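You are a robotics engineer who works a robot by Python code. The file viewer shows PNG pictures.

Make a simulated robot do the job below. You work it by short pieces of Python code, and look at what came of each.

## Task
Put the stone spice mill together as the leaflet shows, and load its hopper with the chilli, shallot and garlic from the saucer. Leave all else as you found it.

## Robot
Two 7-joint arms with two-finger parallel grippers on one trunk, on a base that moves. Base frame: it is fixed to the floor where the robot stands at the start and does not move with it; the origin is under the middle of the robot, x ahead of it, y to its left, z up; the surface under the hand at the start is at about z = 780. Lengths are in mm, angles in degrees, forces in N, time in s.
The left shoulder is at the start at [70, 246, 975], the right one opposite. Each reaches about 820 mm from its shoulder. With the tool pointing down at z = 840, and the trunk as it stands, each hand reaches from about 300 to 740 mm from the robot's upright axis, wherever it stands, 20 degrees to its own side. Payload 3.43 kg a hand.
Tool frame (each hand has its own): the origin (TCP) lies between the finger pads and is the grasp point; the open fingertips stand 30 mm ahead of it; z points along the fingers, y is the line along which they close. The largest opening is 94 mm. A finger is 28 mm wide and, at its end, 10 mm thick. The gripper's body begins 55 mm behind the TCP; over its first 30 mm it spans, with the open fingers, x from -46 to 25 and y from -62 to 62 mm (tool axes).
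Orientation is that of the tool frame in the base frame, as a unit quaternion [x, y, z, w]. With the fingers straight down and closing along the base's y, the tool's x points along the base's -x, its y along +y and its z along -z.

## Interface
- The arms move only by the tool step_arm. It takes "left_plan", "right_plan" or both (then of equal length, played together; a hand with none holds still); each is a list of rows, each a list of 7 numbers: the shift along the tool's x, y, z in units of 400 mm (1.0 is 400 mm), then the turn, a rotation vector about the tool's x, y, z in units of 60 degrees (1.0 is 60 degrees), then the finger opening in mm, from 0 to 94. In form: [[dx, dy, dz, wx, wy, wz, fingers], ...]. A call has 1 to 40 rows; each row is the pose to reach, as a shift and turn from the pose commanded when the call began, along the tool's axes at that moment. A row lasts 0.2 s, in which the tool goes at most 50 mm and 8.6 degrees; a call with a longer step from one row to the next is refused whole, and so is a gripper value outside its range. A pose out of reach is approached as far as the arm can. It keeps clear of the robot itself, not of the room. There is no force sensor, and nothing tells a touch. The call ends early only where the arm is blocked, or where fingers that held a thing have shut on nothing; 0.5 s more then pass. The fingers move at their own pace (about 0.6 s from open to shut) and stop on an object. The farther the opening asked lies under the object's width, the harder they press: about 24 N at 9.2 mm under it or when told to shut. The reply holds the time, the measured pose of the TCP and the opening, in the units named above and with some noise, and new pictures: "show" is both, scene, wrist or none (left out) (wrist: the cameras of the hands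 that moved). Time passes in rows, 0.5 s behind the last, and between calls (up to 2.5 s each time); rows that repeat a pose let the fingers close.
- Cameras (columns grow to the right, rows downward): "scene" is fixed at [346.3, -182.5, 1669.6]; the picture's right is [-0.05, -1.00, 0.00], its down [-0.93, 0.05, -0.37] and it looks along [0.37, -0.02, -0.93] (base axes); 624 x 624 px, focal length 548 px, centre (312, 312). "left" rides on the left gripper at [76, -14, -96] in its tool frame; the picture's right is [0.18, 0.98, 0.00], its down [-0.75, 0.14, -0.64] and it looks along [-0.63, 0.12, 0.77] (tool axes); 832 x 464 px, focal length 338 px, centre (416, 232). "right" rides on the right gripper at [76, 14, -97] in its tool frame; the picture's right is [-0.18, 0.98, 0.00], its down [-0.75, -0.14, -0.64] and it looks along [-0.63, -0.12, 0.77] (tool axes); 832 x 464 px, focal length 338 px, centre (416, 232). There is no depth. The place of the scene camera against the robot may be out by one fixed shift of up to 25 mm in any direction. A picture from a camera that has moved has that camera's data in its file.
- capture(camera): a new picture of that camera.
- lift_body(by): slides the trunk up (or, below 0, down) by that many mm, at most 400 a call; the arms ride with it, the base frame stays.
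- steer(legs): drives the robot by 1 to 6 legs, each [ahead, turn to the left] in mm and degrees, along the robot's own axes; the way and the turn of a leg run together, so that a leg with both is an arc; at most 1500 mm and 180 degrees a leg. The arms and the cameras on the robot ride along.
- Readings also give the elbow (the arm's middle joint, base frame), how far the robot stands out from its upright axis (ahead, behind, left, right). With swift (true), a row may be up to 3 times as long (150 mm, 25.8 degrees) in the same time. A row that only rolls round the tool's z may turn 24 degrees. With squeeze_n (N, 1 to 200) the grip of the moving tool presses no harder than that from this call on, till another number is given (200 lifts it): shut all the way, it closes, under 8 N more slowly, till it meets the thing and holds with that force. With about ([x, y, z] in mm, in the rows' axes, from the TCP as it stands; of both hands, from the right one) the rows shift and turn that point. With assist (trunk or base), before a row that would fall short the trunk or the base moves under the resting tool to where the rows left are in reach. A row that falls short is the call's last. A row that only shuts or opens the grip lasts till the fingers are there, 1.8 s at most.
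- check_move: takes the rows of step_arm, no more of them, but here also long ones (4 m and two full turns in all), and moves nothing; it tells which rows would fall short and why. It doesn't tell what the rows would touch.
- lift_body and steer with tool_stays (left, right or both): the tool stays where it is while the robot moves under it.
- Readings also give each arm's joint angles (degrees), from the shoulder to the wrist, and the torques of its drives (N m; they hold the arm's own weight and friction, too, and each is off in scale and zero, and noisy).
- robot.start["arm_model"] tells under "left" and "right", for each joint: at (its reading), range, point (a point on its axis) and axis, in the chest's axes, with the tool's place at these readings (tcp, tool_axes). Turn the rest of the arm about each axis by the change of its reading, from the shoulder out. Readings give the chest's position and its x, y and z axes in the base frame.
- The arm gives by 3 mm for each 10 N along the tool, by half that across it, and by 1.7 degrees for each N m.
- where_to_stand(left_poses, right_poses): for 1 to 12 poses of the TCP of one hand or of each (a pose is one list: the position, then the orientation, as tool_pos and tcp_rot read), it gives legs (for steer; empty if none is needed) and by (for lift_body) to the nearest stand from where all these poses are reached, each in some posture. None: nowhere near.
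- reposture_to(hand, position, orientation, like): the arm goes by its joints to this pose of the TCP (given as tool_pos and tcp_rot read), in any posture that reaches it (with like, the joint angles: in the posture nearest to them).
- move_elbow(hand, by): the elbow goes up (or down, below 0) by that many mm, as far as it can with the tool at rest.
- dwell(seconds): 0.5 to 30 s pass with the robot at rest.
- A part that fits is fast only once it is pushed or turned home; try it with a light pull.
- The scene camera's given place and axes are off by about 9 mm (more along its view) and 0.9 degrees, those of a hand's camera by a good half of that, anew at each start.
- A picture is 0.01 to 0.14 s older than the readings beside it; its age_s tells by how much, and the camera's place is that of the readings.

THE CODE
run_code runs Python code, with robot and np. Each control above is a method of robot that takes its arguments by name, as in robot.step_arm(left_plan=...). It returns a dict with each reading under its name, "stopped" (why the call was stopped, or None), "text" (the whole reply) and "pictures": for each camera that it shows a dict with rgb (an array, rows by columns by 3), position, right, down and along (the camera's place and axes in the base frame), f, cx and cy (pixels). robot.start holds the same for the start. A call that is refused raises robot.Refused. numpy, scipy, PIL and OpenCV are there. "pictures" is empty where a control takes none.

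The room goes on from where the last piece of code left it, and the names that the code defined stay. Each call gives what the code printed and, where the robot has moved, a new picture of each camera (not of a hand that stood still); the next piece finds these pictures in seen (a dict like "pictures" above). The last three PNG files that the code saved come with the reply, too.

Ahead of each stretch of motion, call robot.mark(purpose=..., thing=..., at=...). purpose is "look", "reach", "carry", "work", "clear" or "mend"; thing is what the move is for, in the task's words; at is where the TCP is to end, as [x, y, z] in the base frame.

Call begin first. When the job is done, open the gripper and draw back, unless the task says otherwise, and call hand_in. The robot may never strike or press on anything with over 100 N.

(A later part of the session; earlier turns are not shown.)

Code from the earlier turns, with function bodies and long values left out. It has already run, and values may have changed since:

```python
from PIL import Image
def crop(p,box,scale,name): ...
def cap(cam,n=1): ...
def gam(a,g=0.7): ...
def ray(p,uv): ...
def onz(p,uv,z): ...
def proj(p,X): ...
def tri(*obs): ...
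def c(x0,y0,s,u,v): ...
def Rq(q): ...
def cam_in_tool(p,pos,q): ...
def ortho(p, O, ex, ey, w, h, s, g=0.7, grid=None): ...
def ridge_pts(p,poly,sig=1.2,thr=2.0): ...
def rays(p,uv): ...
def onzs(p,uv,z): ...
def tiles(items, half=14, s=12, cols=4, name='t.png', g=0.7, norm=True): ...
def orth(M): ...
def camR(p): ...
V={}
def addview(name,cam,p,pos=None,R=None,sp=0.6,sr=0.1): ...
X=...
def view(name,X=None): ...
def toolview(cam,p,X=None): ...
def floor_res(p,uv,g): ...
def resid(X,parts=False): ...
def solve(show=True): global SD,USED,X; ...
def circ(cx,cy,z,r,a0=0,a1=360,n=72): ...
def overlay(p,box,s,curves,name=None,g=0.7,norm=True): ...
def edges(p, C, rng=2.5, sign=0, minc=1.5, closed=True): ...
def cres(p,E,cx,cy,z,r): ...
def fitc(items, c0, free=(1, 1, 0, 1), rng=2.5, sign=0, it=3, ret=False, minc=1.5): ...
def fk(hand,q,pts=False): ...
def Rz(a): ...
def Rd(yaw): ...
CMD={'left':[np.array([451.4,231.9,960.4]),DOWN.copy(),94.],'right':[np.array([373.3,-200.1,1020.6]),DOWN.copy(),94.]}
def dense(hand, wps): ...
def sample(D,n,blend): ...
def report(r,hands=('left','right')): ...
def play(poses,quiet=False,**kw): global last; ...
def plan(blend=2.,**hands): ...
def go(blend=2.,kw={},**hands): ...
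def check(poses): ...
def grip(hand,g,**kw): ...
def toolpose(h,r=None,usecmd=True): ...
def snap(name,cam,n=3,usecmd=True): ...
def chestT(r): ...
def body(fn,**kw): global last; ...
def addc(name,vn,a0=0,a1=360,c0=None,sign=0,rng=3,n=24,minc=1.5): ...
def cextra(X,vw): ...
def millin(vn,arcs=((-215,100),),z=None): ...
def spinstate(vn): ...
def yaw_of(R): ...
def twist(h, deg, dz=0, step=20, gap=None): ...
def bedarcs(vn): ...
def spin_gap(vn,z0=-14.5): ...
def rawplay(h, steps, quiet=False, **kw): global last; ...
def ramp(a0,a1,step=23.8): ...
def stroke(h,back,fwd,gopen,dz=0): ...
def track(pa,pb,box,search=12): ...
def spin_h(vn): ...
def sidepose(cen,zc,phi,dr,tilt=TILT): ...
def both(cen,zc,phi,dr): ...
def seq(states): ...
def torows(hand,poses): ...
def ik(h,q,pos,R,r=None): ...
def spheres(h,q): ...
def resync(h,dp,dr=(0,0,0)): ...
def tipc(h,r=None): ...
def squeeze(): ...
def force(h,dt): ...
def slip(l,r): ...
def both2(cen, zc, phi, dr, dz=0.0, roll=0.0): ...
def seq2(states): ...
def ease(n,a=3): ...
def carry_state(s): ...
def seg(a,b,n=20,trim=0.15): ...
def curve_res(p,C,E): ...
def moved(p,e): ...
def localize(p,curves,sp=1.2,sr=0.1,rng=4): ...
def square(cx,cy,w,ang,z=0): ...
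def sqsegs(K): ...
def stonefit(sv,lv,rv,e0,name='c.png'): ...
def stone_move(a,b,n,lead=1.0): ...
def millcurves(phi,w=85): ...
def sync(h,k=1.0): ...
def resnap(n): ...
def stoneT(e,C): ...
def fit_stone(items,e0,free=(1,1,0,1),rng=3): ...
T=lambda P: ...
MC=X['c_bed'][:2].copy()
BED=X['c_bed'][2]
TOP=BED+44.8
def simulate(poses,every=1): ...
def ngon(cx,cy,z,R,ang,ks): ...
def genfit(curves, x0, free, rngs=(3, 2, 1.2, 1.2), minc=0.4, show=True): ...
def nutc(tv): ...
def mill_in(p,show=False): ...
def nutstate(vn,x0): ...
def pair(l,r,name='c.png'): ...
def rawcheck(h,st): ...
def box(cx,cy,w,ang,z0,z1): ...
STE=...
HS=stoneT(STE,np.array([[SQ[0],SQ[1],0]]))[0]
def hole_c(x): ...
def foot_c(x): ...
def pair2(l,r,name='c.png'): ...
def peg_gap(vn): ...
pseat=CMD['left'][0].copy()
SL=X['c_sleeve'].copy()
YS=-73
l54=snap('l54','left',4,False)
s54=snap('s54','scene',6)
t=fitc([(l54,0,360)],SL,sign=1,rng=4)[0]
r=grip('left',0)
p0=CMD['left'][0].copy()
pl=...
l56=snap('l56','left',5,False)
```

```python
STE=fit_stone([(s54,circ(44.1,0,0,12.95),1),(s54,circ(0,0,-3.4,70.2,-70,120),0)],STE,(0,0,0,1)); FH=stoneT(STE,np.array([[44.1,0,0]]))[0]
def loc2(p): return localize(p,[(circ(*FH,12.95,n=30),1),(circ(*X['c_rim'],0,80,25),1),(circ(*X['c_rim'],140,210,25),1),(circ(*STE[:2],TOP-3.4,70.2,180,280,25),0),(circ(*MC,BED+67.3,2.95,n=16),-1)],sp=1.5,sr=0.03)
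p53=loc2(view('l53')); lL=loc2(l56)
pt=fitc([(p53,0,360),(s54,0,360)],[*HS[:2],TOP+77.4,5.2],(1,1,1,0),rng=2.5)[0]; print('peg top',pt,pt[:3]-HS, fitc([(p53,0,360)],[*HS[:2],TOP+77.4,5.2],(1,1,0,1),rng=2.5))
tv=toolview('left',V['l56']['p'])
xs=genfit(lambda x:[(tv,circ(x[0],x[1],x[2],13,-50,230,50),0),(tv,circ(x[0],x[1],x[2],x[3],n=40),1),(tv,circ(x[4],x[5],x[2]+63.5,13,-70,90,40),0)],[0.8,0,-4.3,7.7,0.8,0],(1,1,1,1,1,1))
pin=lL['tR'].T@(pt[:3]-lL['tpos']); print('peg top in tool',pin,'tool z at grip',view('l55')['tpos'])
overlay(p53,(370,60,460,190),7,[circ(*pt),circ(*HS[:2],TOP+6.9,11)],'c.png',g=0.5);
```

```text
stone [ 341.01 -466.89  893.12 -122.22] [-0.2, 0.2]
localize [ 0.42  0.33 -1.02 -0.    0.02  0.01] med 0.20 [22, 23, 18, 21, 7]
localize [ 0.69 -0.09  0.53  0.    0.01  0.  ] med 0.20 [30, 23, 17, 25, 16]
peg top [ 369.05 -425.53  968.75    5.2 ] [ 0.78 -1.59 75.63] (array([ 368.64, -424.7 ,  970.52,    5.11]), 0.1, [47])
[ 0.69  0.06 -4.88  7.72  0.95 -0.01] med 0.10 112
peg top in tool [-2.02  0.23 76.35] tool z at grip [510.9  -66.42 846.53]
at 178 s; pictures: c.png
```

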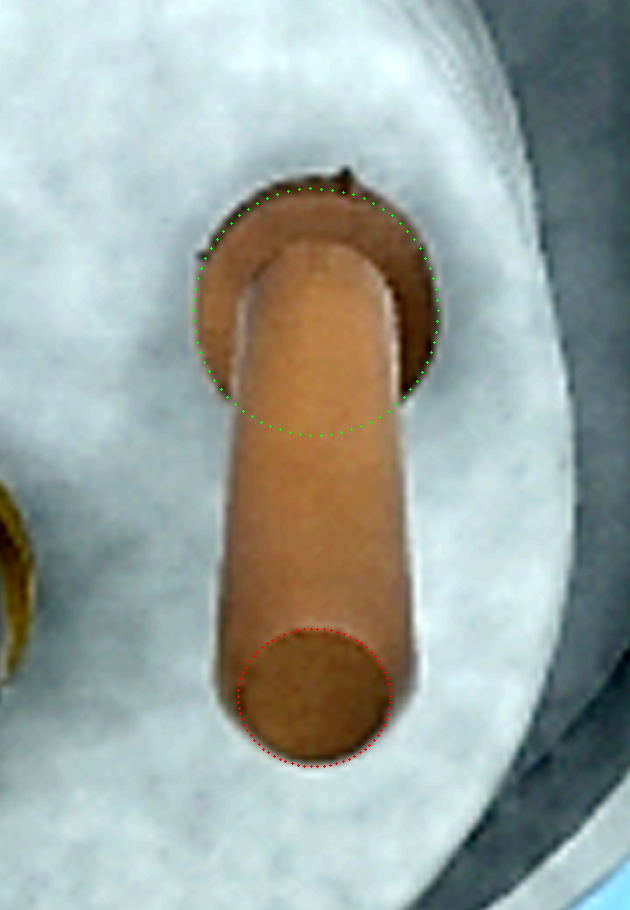

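```python
Rm=CMD['left'][1]; p0=CMD['left'][0]+Rm@[-2.6,0.22,0]; p1=CMD['left'][0]+Rm@[-1.6,0.2,0]
go(left=[(p0-[0,0,12],None,None,6),(p0-[0,0,27],None,None,4.5)],blend=1.5)
l57=snap('l57','left',2,False); d,sc_=track(V['l56']['p'],l57,(392,195,440,248),6); print(d,sc_)
assert toolpose('left',None,False)[0][2]-CMD['left'][0][2]<1.5 and abs(d).max()<1.5
go(left=[(p1-[0,0,78],None,None,12),(p1-[0,0,90],None,None,4)],blend=1.5)
l58=snap('l58','left',4,False); r58=snap('r58','right',6,False); print(track(V['l56']['p'],l58,(395,186,440,203),6))
p=loc2(l58); print('collar top in tool',p['tR'].T@(HS+[0,0,6.9]-p['tpos']))
Image.fromarray(np.hstack([overlay(l58,(350,100,490,261),5,[],g=0.5),overlay(r58,(430,255,510,335.5),10,[],g=0.45)])).save('c.png')
```

```text
t 179.6 stopped None base [33.9, -33.8, -46.3] chest [33.4, -36.2, 1103.8]
  left pos [ 370.4 -427.5 1018.8] -cmd [ 1.15 -1.13 -0.2 ] fk-cmd [-0.72 -1.05 -0.8 ] rot [ 0.02 -0.13 -0.  ] fkrot [ 0.03 -0.05 -0.03] gap 25.4
     q [116.0, 7.9, 73.0, 75.2, -29.8, -102.6, 67.7] tq [12.8, 3.64, 6.12, -5.79, 0.01, 0.05, 0.01] elbow [452.8, -103.7, 1221.5]
[0. 0.] 0.993537187576294
t 181.8 stopped None base [33.9, -33.8, -46.3] chest [32.9, -35.3, 1105.8]
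  left pos [ 369.5 -426.4  959.4] -cmd [ 0.57 -0.98  3.4 ] fk-cmd [-0.89  0.09  3.91] rot [-0.05 -0.22 -0.  ] fkrot [-0.01 -0.11  0.02] gap 25.4
     q [110.2, 8.7, 71.4, 78.5, -38.2, -95.7, 67.0] tq [10.31, 1.56, 4.77, -3.82, 0.11, 0.01, 0.07] elbow [461.4, -106.9, 1196.0]
(array([0., 0.]), 0.9912599325180054)
localize [ 0.19  0.34 -0.62  0.03  0.01  0.  ] med 0.30 [30, 23, 19, 25, 15]
collar top in tool [ 1.76 -0.38 59.01]
at 182 s; pictures: scene, left, c.png
```

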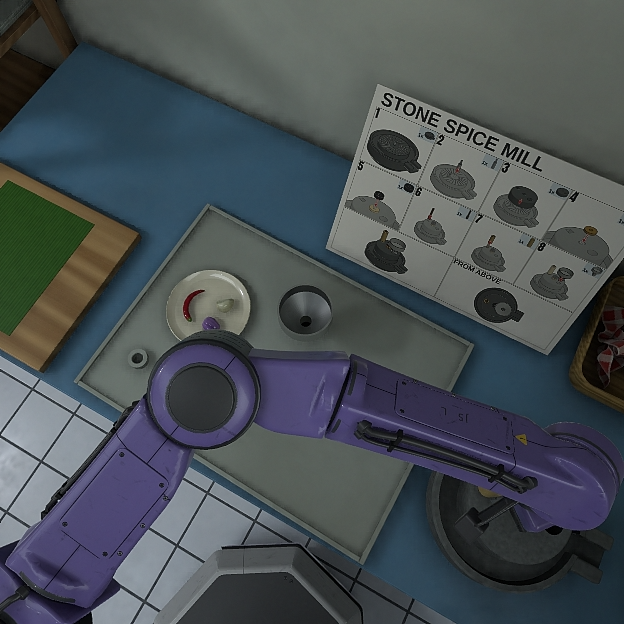

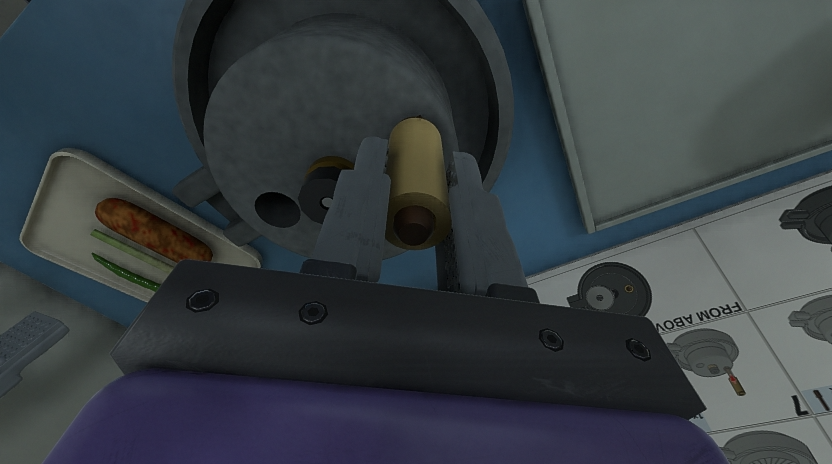

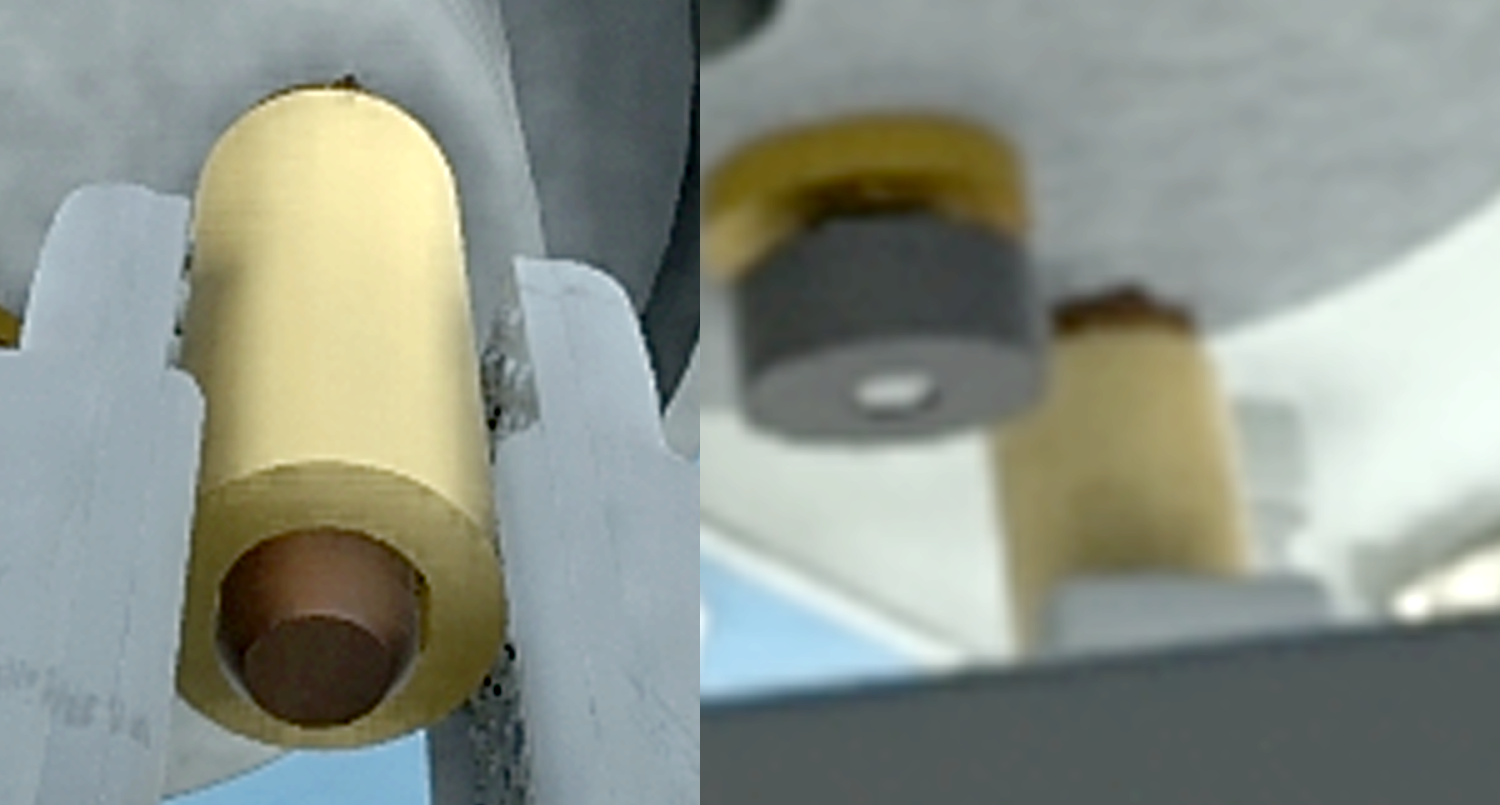

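```python
l43=view('l43'); l41=view('l41'); r26=view('r26'); r22=view('r22'); r3=view('r3')
HP=fitc([(s54,-90,90),(r3,-90,90),(l43,150,270),(l41,20,130),(r22,0,120)],[651,-197,871,40.7],(1,1,1,1),rng=3); print(HP); HP=HP[0]
print('throat',fitc([(s54,0,360)],[*HP[:2],818,9.5],(0,1,1,1),rng=3))
prof=[(HP[2],HP[3]),(HP[2]-24,HP[3]),(816,12),(808,16),(804,16),(799.5,20),(787.4,20)]
cs=[circ(*HP[:2],z,r_) for z,r_ in prof]
Image.fromarray(np.hstack([overlay(l41,(0,275,150,400),5,cs,g=0.6),overlay(l43,(690,55,832,230),3.572,cs,g=0.6)[:625]])).save('a.png')
overlay(r22,(75,235,195,340),7,cs,'b.png',g=0.6);
```

```text
(array([ 649.3 , -197.35,  872.97,   40.5 ]), 0.23, [58, 60, 41, 52, 60])
throat (array([ 649.3 , -196.9 ,  818.21,    9.56]), 0.09, [60])
at 182 s; pictures: a.png, b.png
```

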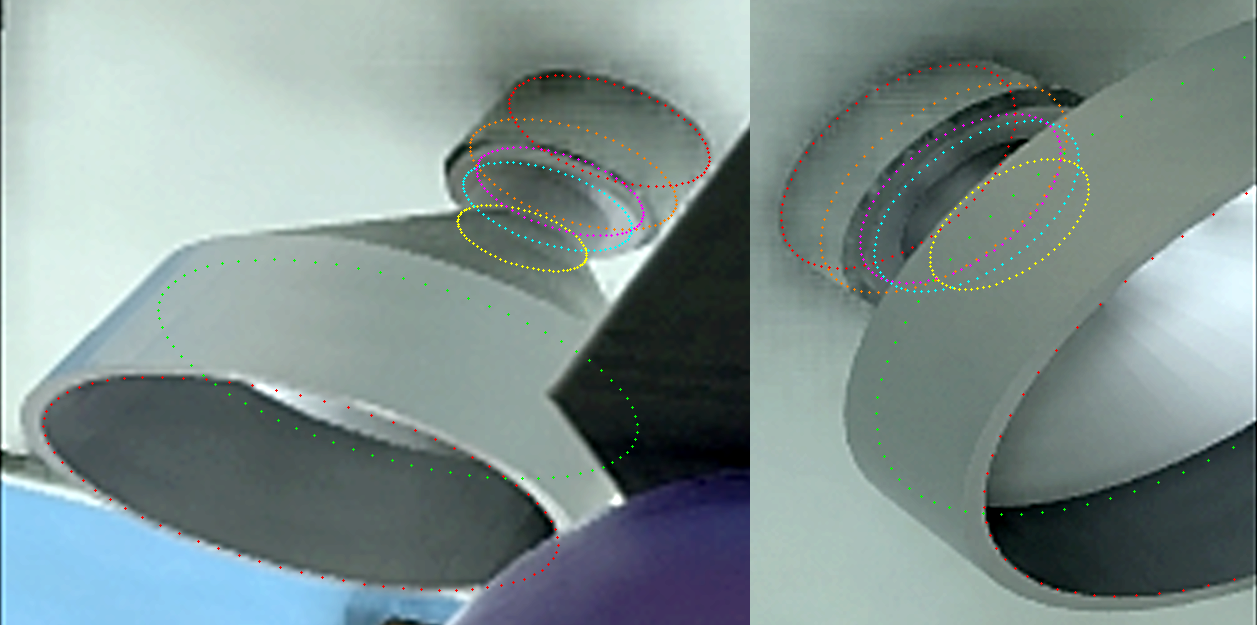

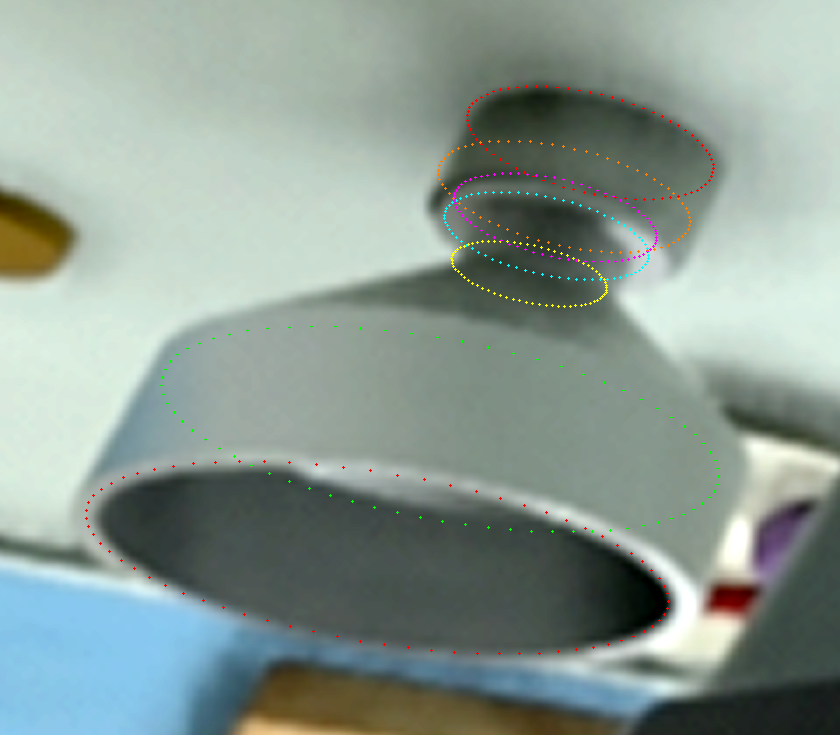

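```python
robot.mark(purpose='clear',thing='handle sleeve of the spice mill',at=[*HS[:2].round(1).tolist(),1014])
p0=CMD['left'][0].copy()
go(left=[(p0+[0,0,3],None,44,20,1.5),(p0+[0,0,58],None,60,26)],blend=1.3)
l59=snap('l59','left',4,False); r59=snap('r59','right',6,False); sync('left',0.6)
YH=-73
robot.mark(purpose='reach',thing='hopper of the spice mill',at=[649.3,-197.3,880])
pl=plan(left=[([420,-385,1012],None,70,42),([HP[0]-12,HP[1]-10,945],Rd(YH),94,44),([*HP[:2],920],None,None,20)],blend=2.2); check(pl); simulate(pl,30)
play(pl)
l60=snap('l60','left',4,False); s60=snap('s60','scene',6); r60=snap('r60','right',6,False); sync('left')
t=fitc([(l60,30,190)],[*HP[:2],873.3,40],rng=4,sign=1)[0]; print(t,fitc([(l60,30,190),(l60,-110,-40)],[*t[:3],40],(1,1,1,0),rng=2),fitc([(l60,30,190),(l60,-110,-40)],[*t[:3],43],rng=2))
overlay(l60,(270,30,570,260),4.5,[circ(*t),circ(*t[:3],43),circ(*t[:2],848,40)],'c.png');
```

```text
t 183.4 stopped None base [33.9, -33.8, -46.3] chest [33.9, -36.3, 1107.3]
  left pos [ 368.2 -425.2 1012.8] -cmd [-0.73  0.22 -1.2 ] fk-cmd [-0.79 -0.43  0.61] rot [-0.07 -0.06  0.16] fkrot [-0.08 -0.1   0.1 ] gap 60.0
     q [115.0, 8.5, 73.5, 76.4, -31.4, -102.0, 68.4] tq [13.53, 2.35, 6.51, -6.19, 0.17, -0.12, 0.01] elbow [453.8, -102.4, 1218.4]
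every row is in reach
1 clear 164 err 0.1 [ 115.   10.   73.   78.  -32. -102.   68.] elbow [ 461.  -95. 1222.]
12 clear 383 err 0.0 [107.  59.  68.  92. -51. -99.  35.] elbow [ 547.  120. 1148.]
least clearance 164
t 186.3 stopped None base [33.9, -33.8, -46.3] chest [35.2, -36.5, 1104.5]
  left pos [ 649.9 -196.9  919.7] -cmd [ 0.6   0.45 -0.3 ] fk-cmd [ 1.48 -0.25 -0.79] rot [ 0.14  0.18 -0.17] fkrot [ 0.06  0.22 -0.1 ] gap 91.9
     q [107.9, 58.7, 67.4, 91.4, -50.1, -99.6, 34.4] tq [11.57, -2.97, 7.48, -3.03, 0.0, 0.02, 0.01] elbow [548.6, 119.3, 1144.2]
[ 649.89 -197.16  873.3    40.67] (array([ 649.36, -196.08,  875.58,   40.  ]), 0.09, [60, 60]) (array([ 649.89, -197.13,  873.3 ,   43.7 ]), 0.1, [53, 58])
at 186 s; pictures: scene, left, c.png
```

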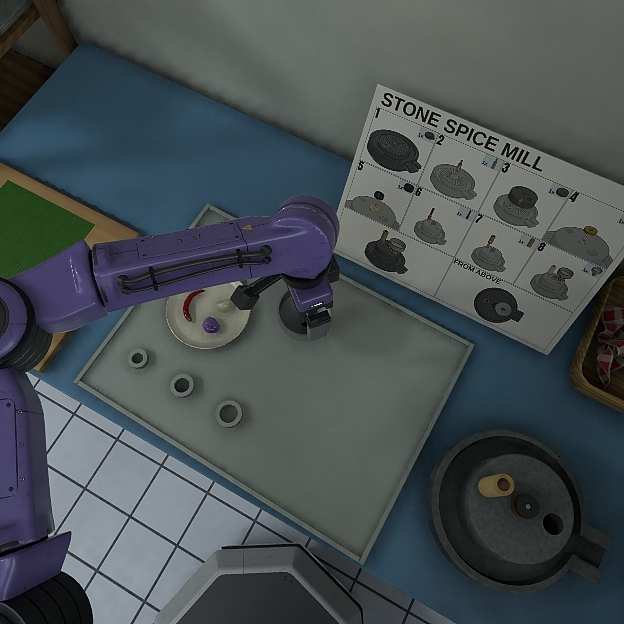

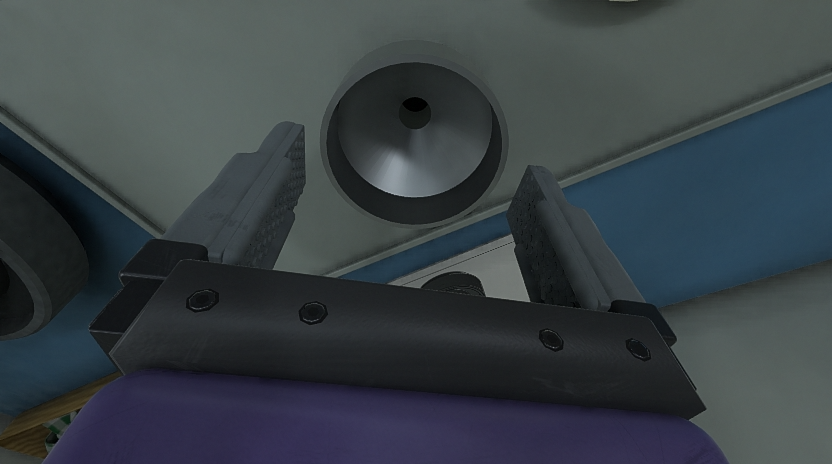

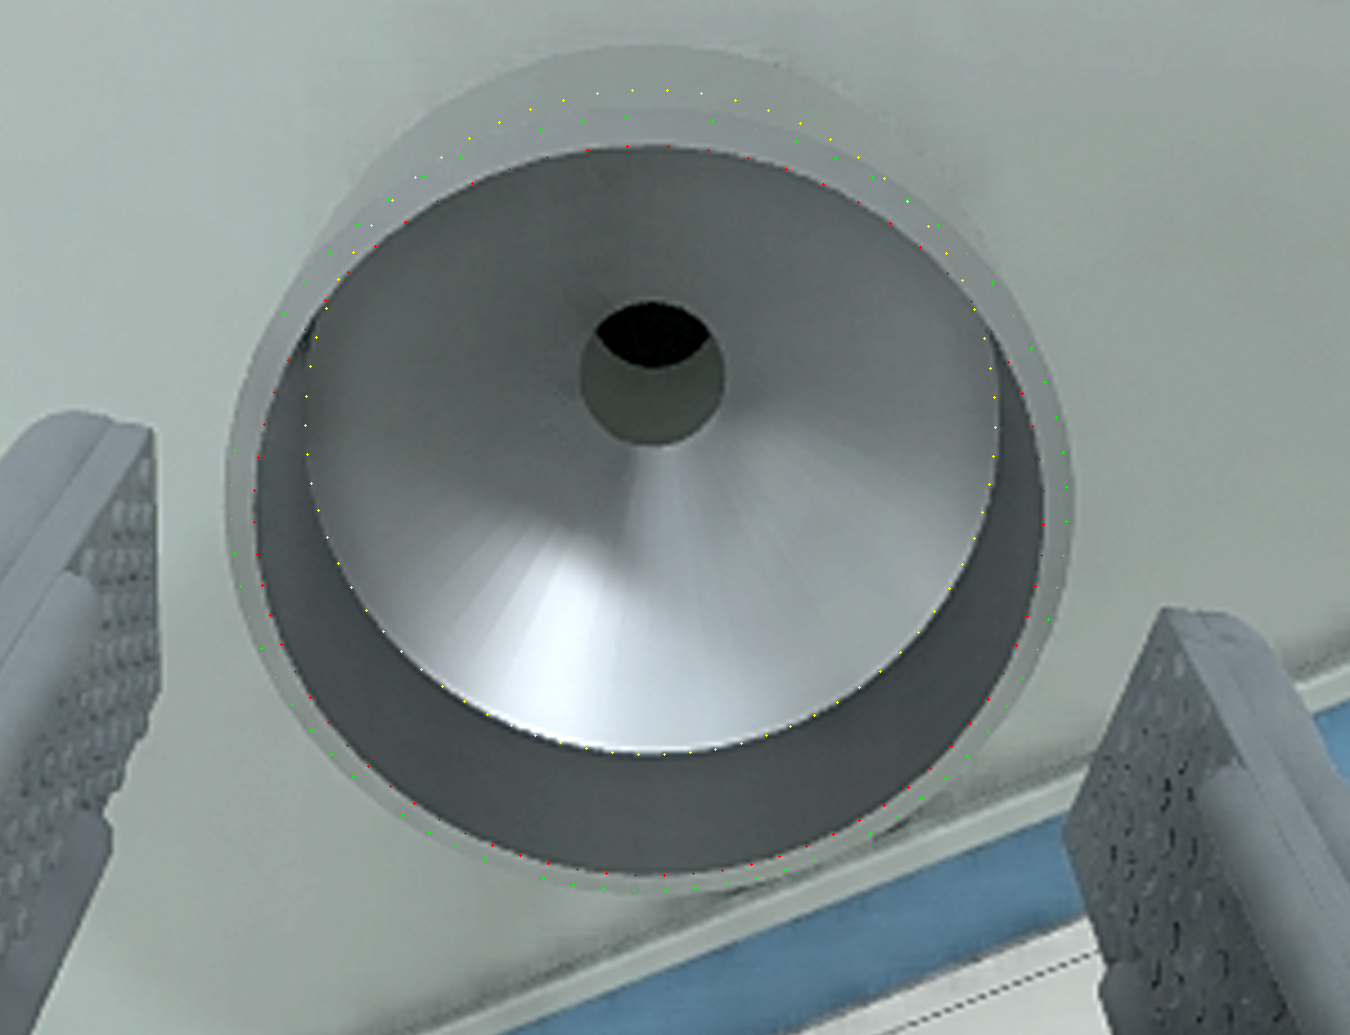

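```python
t=np.array([649.8,-197.0])
go(left=[([*t,908],Rd(YH),94,7),([*t,881],None,None,8)],blend=1.5)
r=grip('left',60)
l61=snap('l61','left',4,False)
def hopper_in(p,x0):
    # rim centre, throat centre and lower end of the spout's bore, in the frame of p
    return genfit(lambda x:[(p,circ(x[0],x[1],x[2],40.55,-50,60,40),0),(p,circ(x[0],x[1],x[2],40.55,120,230,40),0),(p,circ(x[3],x[4],x[2]+55.5,x[5],n=40),0)],x0,(1,1,1,1,1,1),(4,2.5,1.5,1.2))
tv=toolview('left',V['l61']['p'])
overlay(tv,(250,60,590,300),4,[circ(0,0,7.3,40.55),circ(0,0,62.8,9.5)],'c.png');
```

```text
t 188.2 stopped None base [33.9, -33.8, -46.3] chest [35.2, -36.5, 1104.5]
  left pos [ 649.6 -196.3  882.2] -cmd [-0.2  0.7  1.2] fk-cmd [ 0.55  0.14 -0.53] rot [ 0.2   0.28 -0.01] fkrot [ 0.11  0.3  -0.01] gap 91.9
     q [104.5, 58.3, 65.6, 91.2, -54.3, -93.4, 32.0] tq [11.38, -2.62, 7.39, -1.66, -0.01, 0.04, 0.02] elbow [547.0, 114.6, 1136.3]
t 188.7 stopped None base [33.9, -33.8, -46.3] chest [35.1, -36.5, 1104.5]
  left pos [ 649.3 -196.4  881.9] -cmd [-0.5  0.6  0.9] fk-cmd [ 0.65 -0.15 -0.03] rot [ 0.02 -0.16 -0.01] fkrot [ 0.03 -0.28 -0.04] gap 84.9
     q [104.6, 58.4, 65.6, 91.6, -55.0, -93.2, 32.3] tq [12.53, -2.37, 7.51, -2.33, -0.01, -0.01, 0.02] elbow [549.7, 117.3, 1138.8]
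at 189 s; pictures: scene, left, c.png
```

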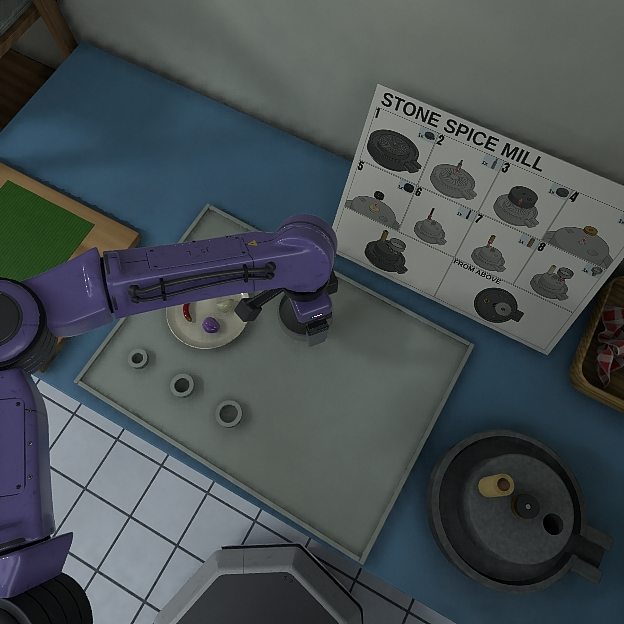

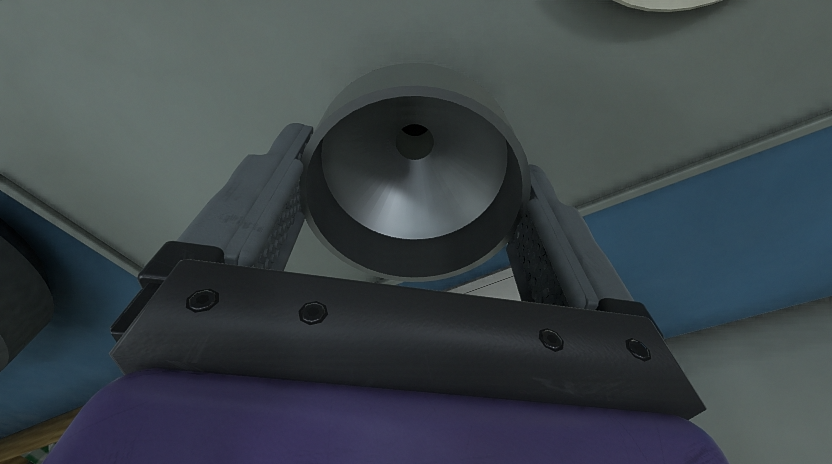

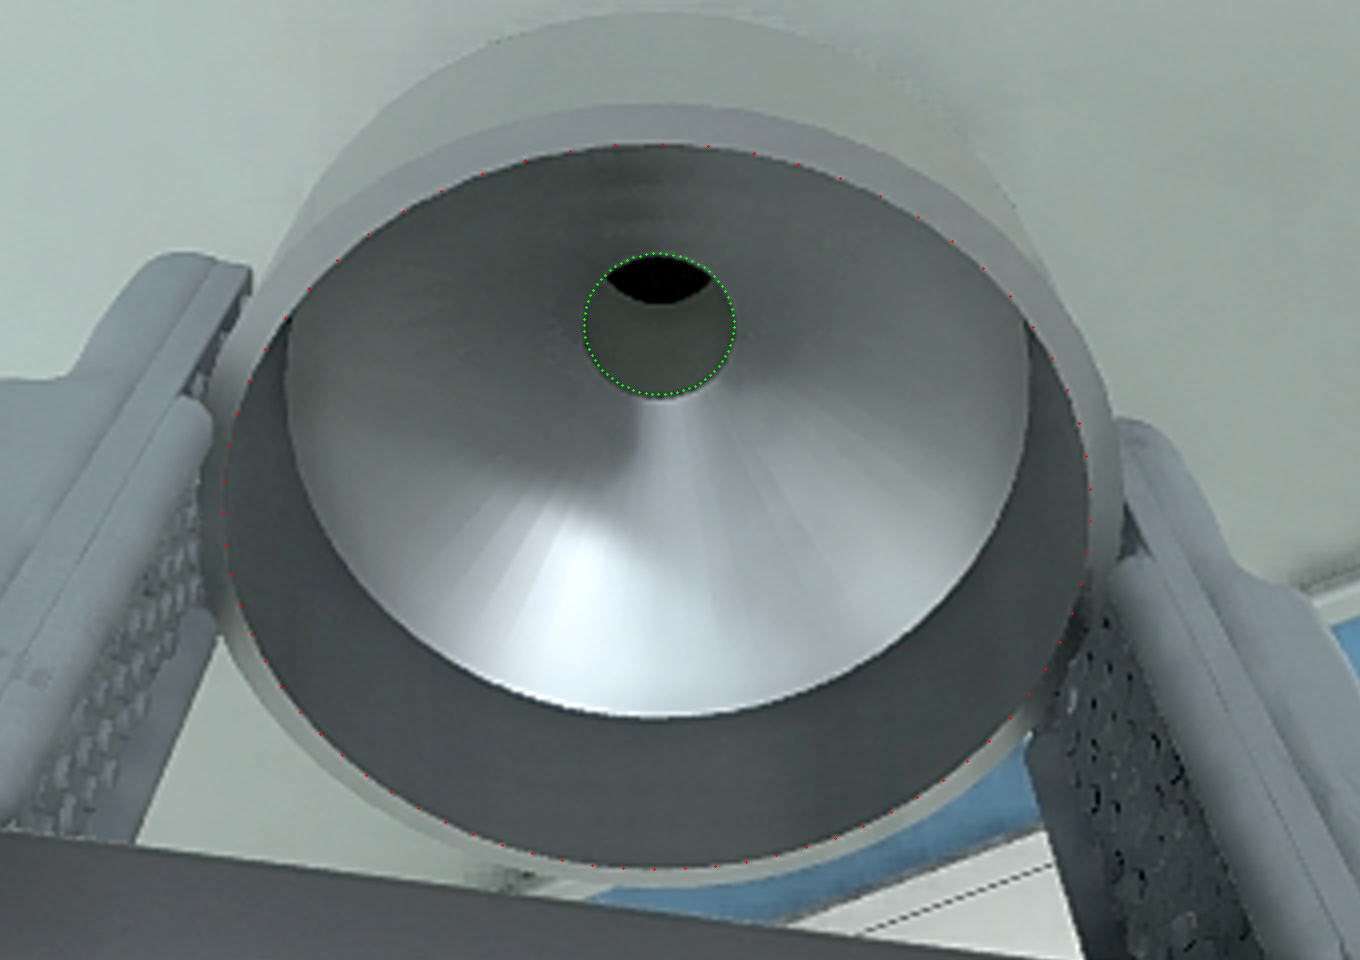

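```python
xh0=hopper_in(tv,[0,0,7.3,0,0,9.5])
STE=fit_stone([(s60,circ(44.1,0,0,12.95),1),(s60,circ(0,0,-3.4,70.2,-70,120),0)],STE); FH=stoneT(STE,np.array([[44.1,0,0]]))[0]; print(FH)
robot.mark(purpose='carry',thing='hopper of the spice mill',at=[*FH[:2].round(1).tolist(),971])
p0=CMD['left'][0].copy()
pl=plan(left=[(p0+[0,0,26],None,None,12),(p0+[-30,-35,100],None,None,38),([402,-494,1035],None,None,42),([FH[0]+3,FH[1],1032],None,None,28),([*FH[:2],998],None,None,14)],blend=2.2); check(pl); simulate(pl,30)
play(pl)
l62=snap('l62','left',5,False); r62=snap('r62','right',8,False)
tv=toolview('left',V['l62']['p']); xh1=hopper_in(tv,xh0)
overlay(r62,(380,225,500,330),9,[circ(*FH,12.95)],'c.png',g=0.5);
```

```text
[-0.09 -0.06  7.44 -0.63  0.05  9.68] med 0.10 120
stone [ 340.85 -466.77  893.12 -121.96] [-0.19, 0.19]
[ 317.5  -504.18  893.12]
every row is in reach
1 clear 383 err 0.0 [105.  58.  66.  92. -54. -94.  32.] elbow [ 549.  117. 1138.]
21 clear 67 err 0.0 [ 110.  -13.   72.   48.  -27. -106.   64.] elbow [ 374. -173. 1190.]
least clearance 67
t 193.4 stopped None base [33.9, -33.8, -46.3] chest [35.0, -36.7, 1104.6]
  left pos [ 318.8 -506.2  997.2] -cmd [ 1.3  -2.02 -0.8 ] fk-cmd [ 1.98 -1.34 -0.84] rot [ 0.    0.   -0.01] fkrot [-0.   -0.13  0.05] gap 84.9
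     q [109.6, -13.5, 72.1, 47.3, -27.5, -105.8, 64.2] tq [13.23, 3.85, 4.47, -6.3, 0.08, 0.04, -0.03] elbow [372.3, -173.3, 1187.4]
[-0.11 -0.02  7.47 -0.65  0.07  9.67] med 0.10 120
at 193 s; pictures: scene, left, c.png
```

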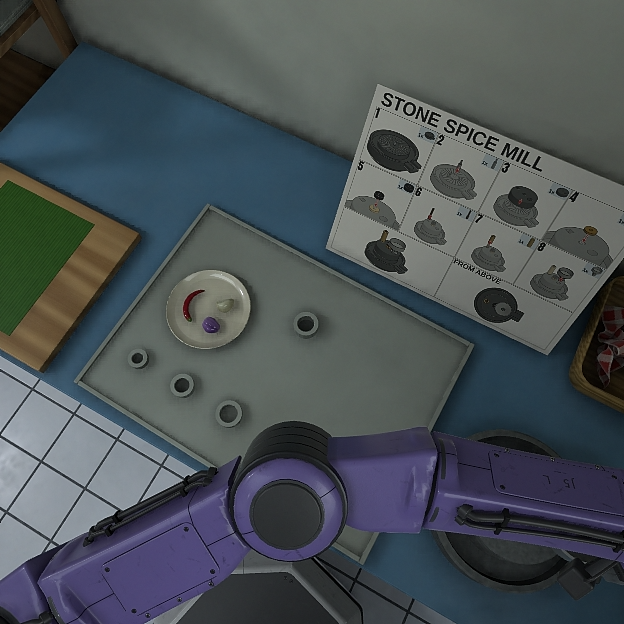

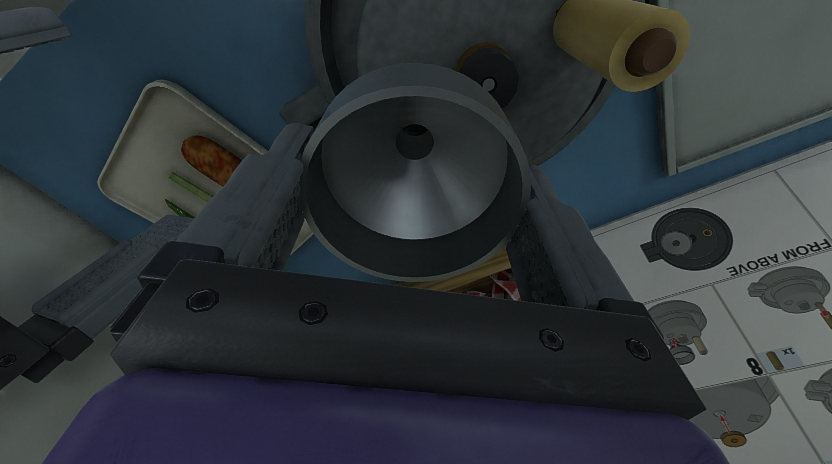

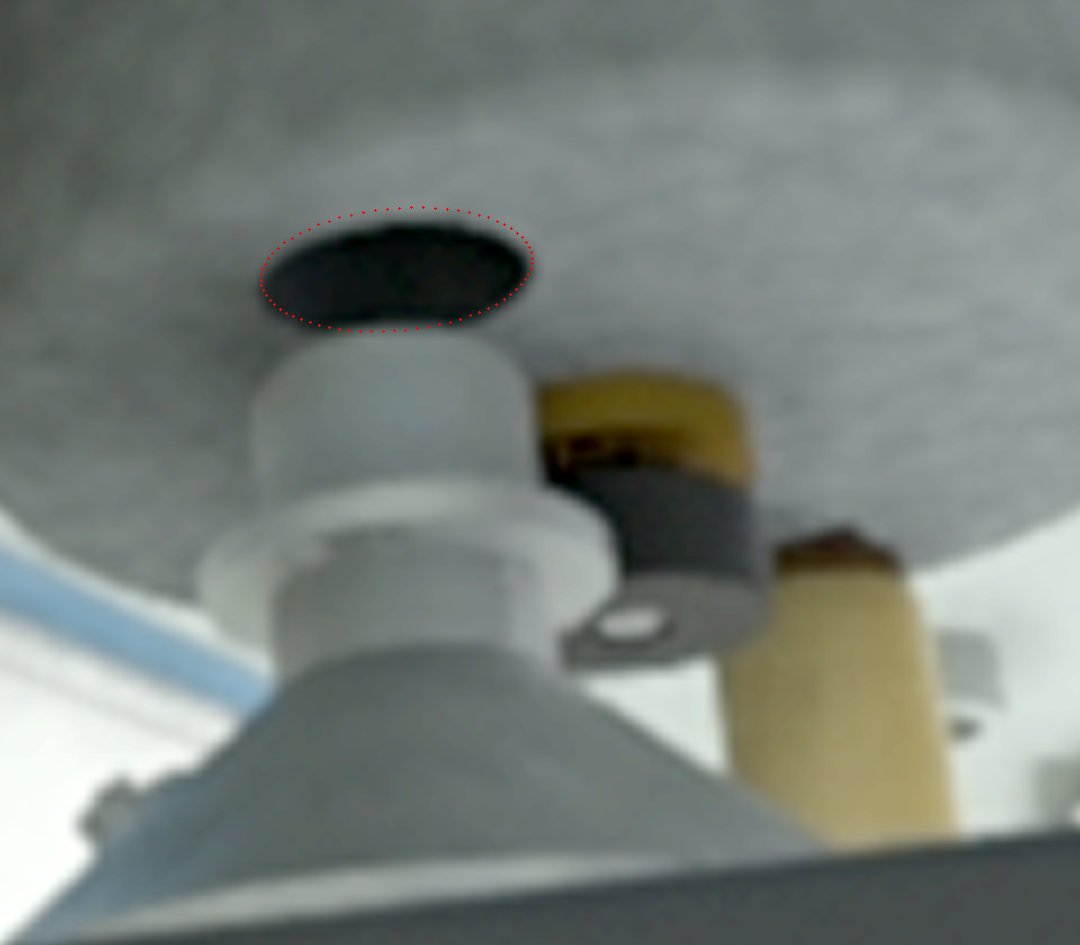

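```python
def sil(p,cx,cy,r_,z0,z1,side):
    d=np.array([cx,cy])-p['position'][:2]; D=np.linalg.norm(d); a=np.arctan2(-d[1],-d[0])+side*np.arccos(r_/D)
    q=[cx+r_*np.cos(a),cy+r_*np.sin(a)]; return seg([*q,z0],[*q,z1],14,0)
def spout_state(l,r,z0,name='c.png'):
    lL=localize(l,[(circ(*X['c_rim'],-15,40,25),1),(circ(*X['c_rim'],170,205,20),1),(circ(*STE[:2],TOP-3.4,70.2,165,215,20),0),(circ(*STE[:2],TOP-3.4,70.2,-45,15,20),0),(circ(*MC,BED+67.3,2.95,-20,170,n=16),-1),(circ(*MC,BED+68.4,14.7,-20,50,n=16),0)],sp=1.5,sr=0.03)
    rL=localize(r,[(circ(*FH,13.0,120,310,40),1),(circ(*MC,BED+67.3,2.95,n=12),-1),(circ(*X['c_rim'],150,220,25),1)],sp=1.5,sr=0.05)
    print('feed hole seen by right',fitc([(rL,120,310)],[*FH,13],rng=2,sign=1))
    cur=lambda x:[(rL,sil(rL,x[0],x[1],x[3],x[2]+2,x[2]+11,1),0),(rL,sil(rL,x[0],x[1],x[3],x[2]+2,x[2]+11,-1),0),(rL,circ(x[0],x[1],x[2],x[3],180,250,16),0),
                  (rL,sil(rL,x[0],x[1],x[3],x[2]+24,x[2]+28,1),0),(rL,sil(rL,x[0],x[1],x[3],x[2]+25,x[2]+28,-1),0),(lL,circ(x[0],x[1],x[4],9.67,n=40),0)]
    c0=lL['tpos']+lL['tR']@[-0.3,0.07,94]; x=genfit(cur,[*c0,12.5,c0[2]+31.5],(1,1,1,1,1),(2.5,1.8,1.2))
    print('by hand model',c0-FH,' by fit',x[:3]-FH)
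    Image.fromarray(np.hstack([overlay(rL,(390,235,470,315),9,[circ(*FH,13)]+[C for p,C,_ in cur(x) if p is rL],g=0.5),overlay(lL,(385,60,525,200),720/140,[circ(*FH,13),circ(*MC,BED+67.3,2.95)],g=0.4)[:720]])).save(name); return x,c0
xs,c0=spout_state(l62,r62,903)
```

```text
localize [-1.05  1.26  0.03  0.01  0.01  0.  ] med 0.25 [18, 8, 11, 17, 16, 16]
localize [-0.7  -0.15 -0.82  0.01 -0.   -0.  ] med 0.19 [40, 12, 24]
feed hole seen by right (array([ 317.82, -504.01,  893.12,   13.01]), 0.01, [60])
[ 318.41 -505.18  903.75   12.89  934.24] med 0.10 112
by hand model [ 0.83 -0.67 10.09]  by fit [ 0.91 -1.   10.63]
at 193 s; pictures: c.png
```

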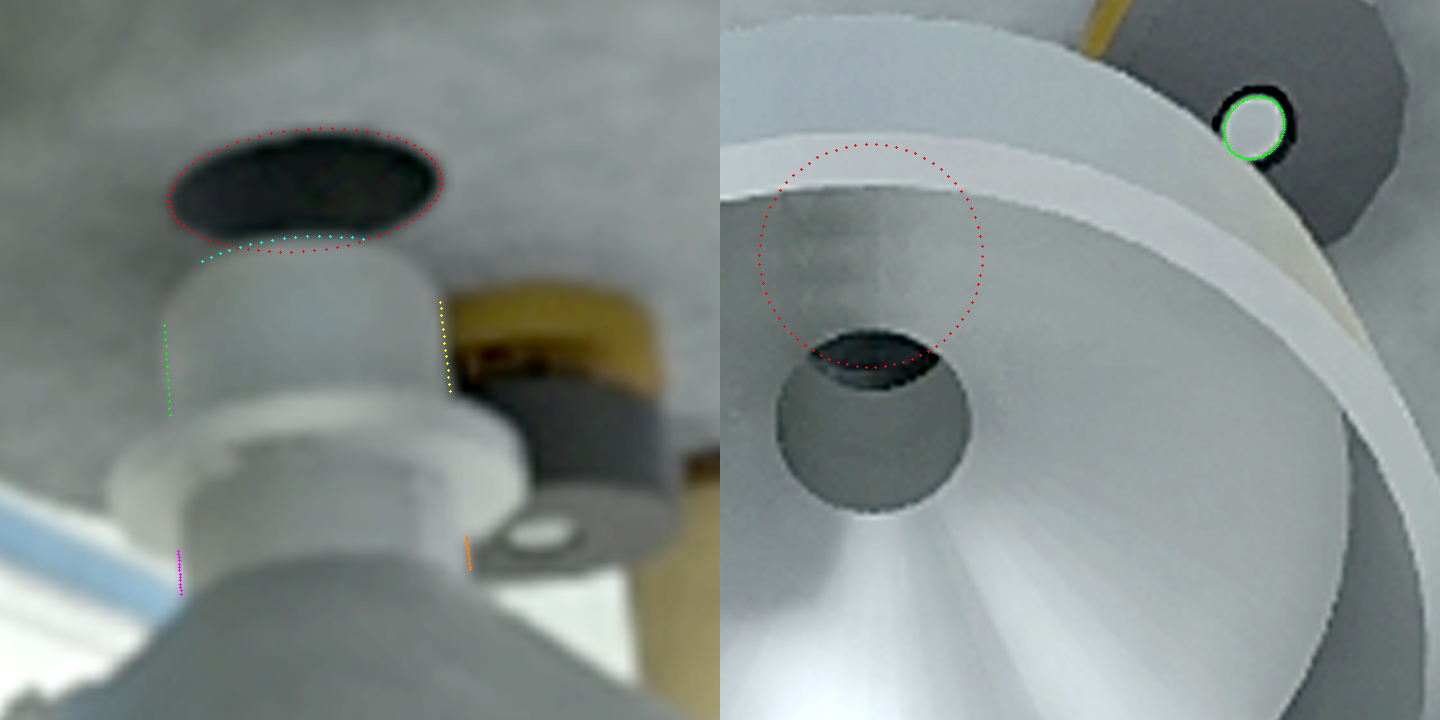

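```python
p0=CMD['left'][0]+[-0.85,0.9,0]
go(left=[(p0-[0,0,3],None,None,3),(p0-[0,0,7.3],None,None,4)],blend=1.3)
l63=snap('l63','left',5,False); r63=snap('r63','right',8,False)
xs,c0=spout_state(l63,r63,896)
```

```text
t 194.6 stopped None base [33.9, -33.8, -46.3] chest [35.0, -36.8, 1104.6]
  left pos [ 317.8 -506.5  988.4] -cmd [ 1.15 -3.22 -2.3 ] fk-cmd [ 1.22 -1.72 -2.33] rot [ 0.02 -0.16 -0.01] fkrot [ 0.12 -0.18 -0.04] gap 84.9
     q [109.1, -13.4, 71.5, 48.2, -28.2, -104.5, 64.0] tq [13.61, 4.72, 4.64, -5.7, 0.05, 0.02, -0.01] elbow [374.5, -173.1, 1185.9]
localize [-0.6   1.43  1.24  0.    0.02  0.  ] med 0.37 [13, 8, 12, 16, 16, 16]
localize [-0.71 -0.01 -0.86  0.01 -0.   -0.  ] med 0.15 [39, 10, 23]
feed hole seen by right (array([ 317.93, -503.93,  893.12,   13.14]), 0.0, [58])
[ 317.59 -504.71  896.12   12.88  926.95] med 0.10 100
by hand model [ 0.13 -0.29  2.5 ]  by fit [ 0.08 -0.53  3.  ]
at 195 s; pictures: scene, left, c.png
```

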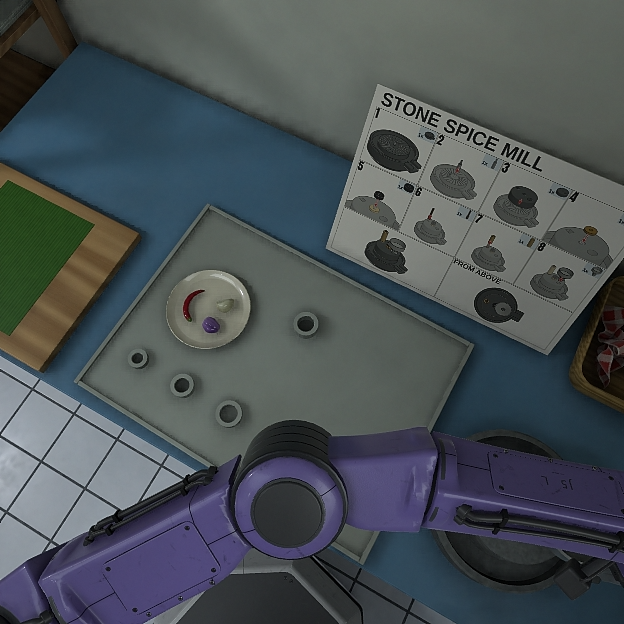

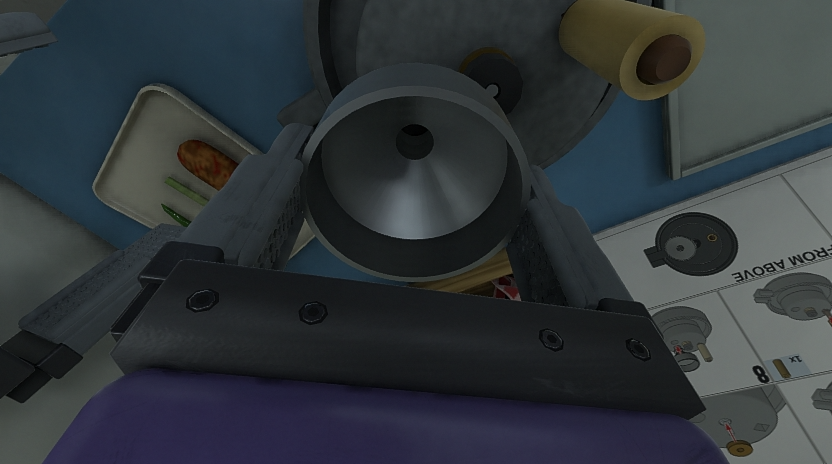

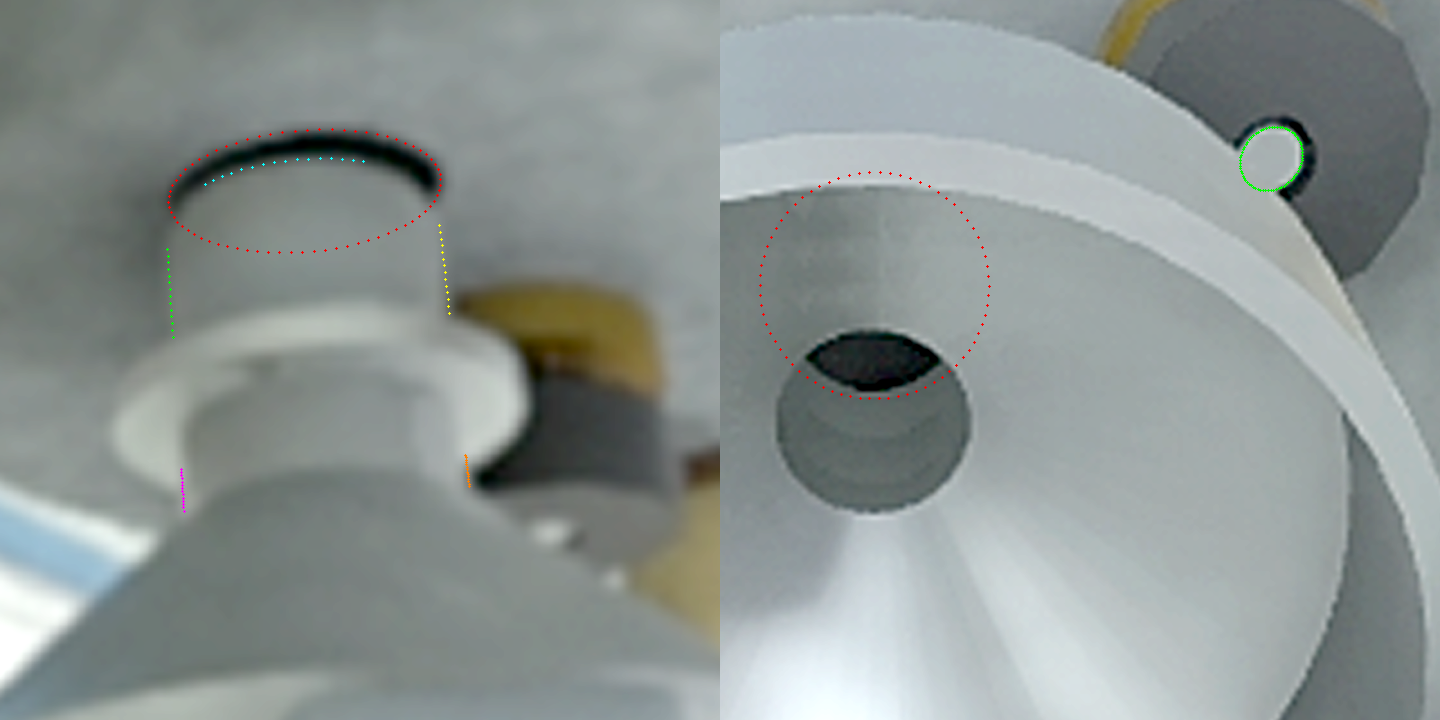

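```python
robot.mark(purpose='work',thing='hopper of the spice mill',at=[*FH[:2].round(1).tolist(),971])
zfree=toolpose('left',None,False)[0][2]-CMD['left'][0][2]
p0=CMD['left'][0]+[0.0,0.45,0]
go(left=[(p0-[0,0,1],None,None,3,0.8),(p0-[0,0,8],None,None,3)],blend=1.3)
lag=toolpose('left',None,False)[0][2]-CMD['left'][0][2]-zfree; print('lag',lag)
if lag<2: go(left=[(p0-[0,0,20],None,None,4)],blend=1.3)
l64=snap('l64','left',4,False); r64=snap('r64','right',8,False)
hopper_in(toolview('left',V['l64']['p']),xh0)
overlay(r64,(390,230,480,310),10,[],'c.png',g=0.5);
```

```text
t 195.9 stopped None base [33.9, -33.8, -46.3] chest [35.0, -36.8, 1104.6]
  left pos [ 316.7 -505.   983.7] -cmd [ 0.05 -2.17  1.  ] fk-cmd [ 0.93 -2.23 -0.39] rot [0.   0.   0.09] fkrot [-0.05 -0.14  0.1 ] gap 84.9
     q [108.8, -13.2, 71.0, 48.9, -28.8, -103.2, 63.8] tq [13.29, 4.86, 4.94, -5.32, 0.04, 0.04, 0.07] elbow [376.2, -174.3, 1184.0]
lag 2.618144610862828
[-0.11 -0.03  7.47 -0.63  0.08  9.67] med 0.10 120
at 196 s; pictures: scene, left, c.png
```

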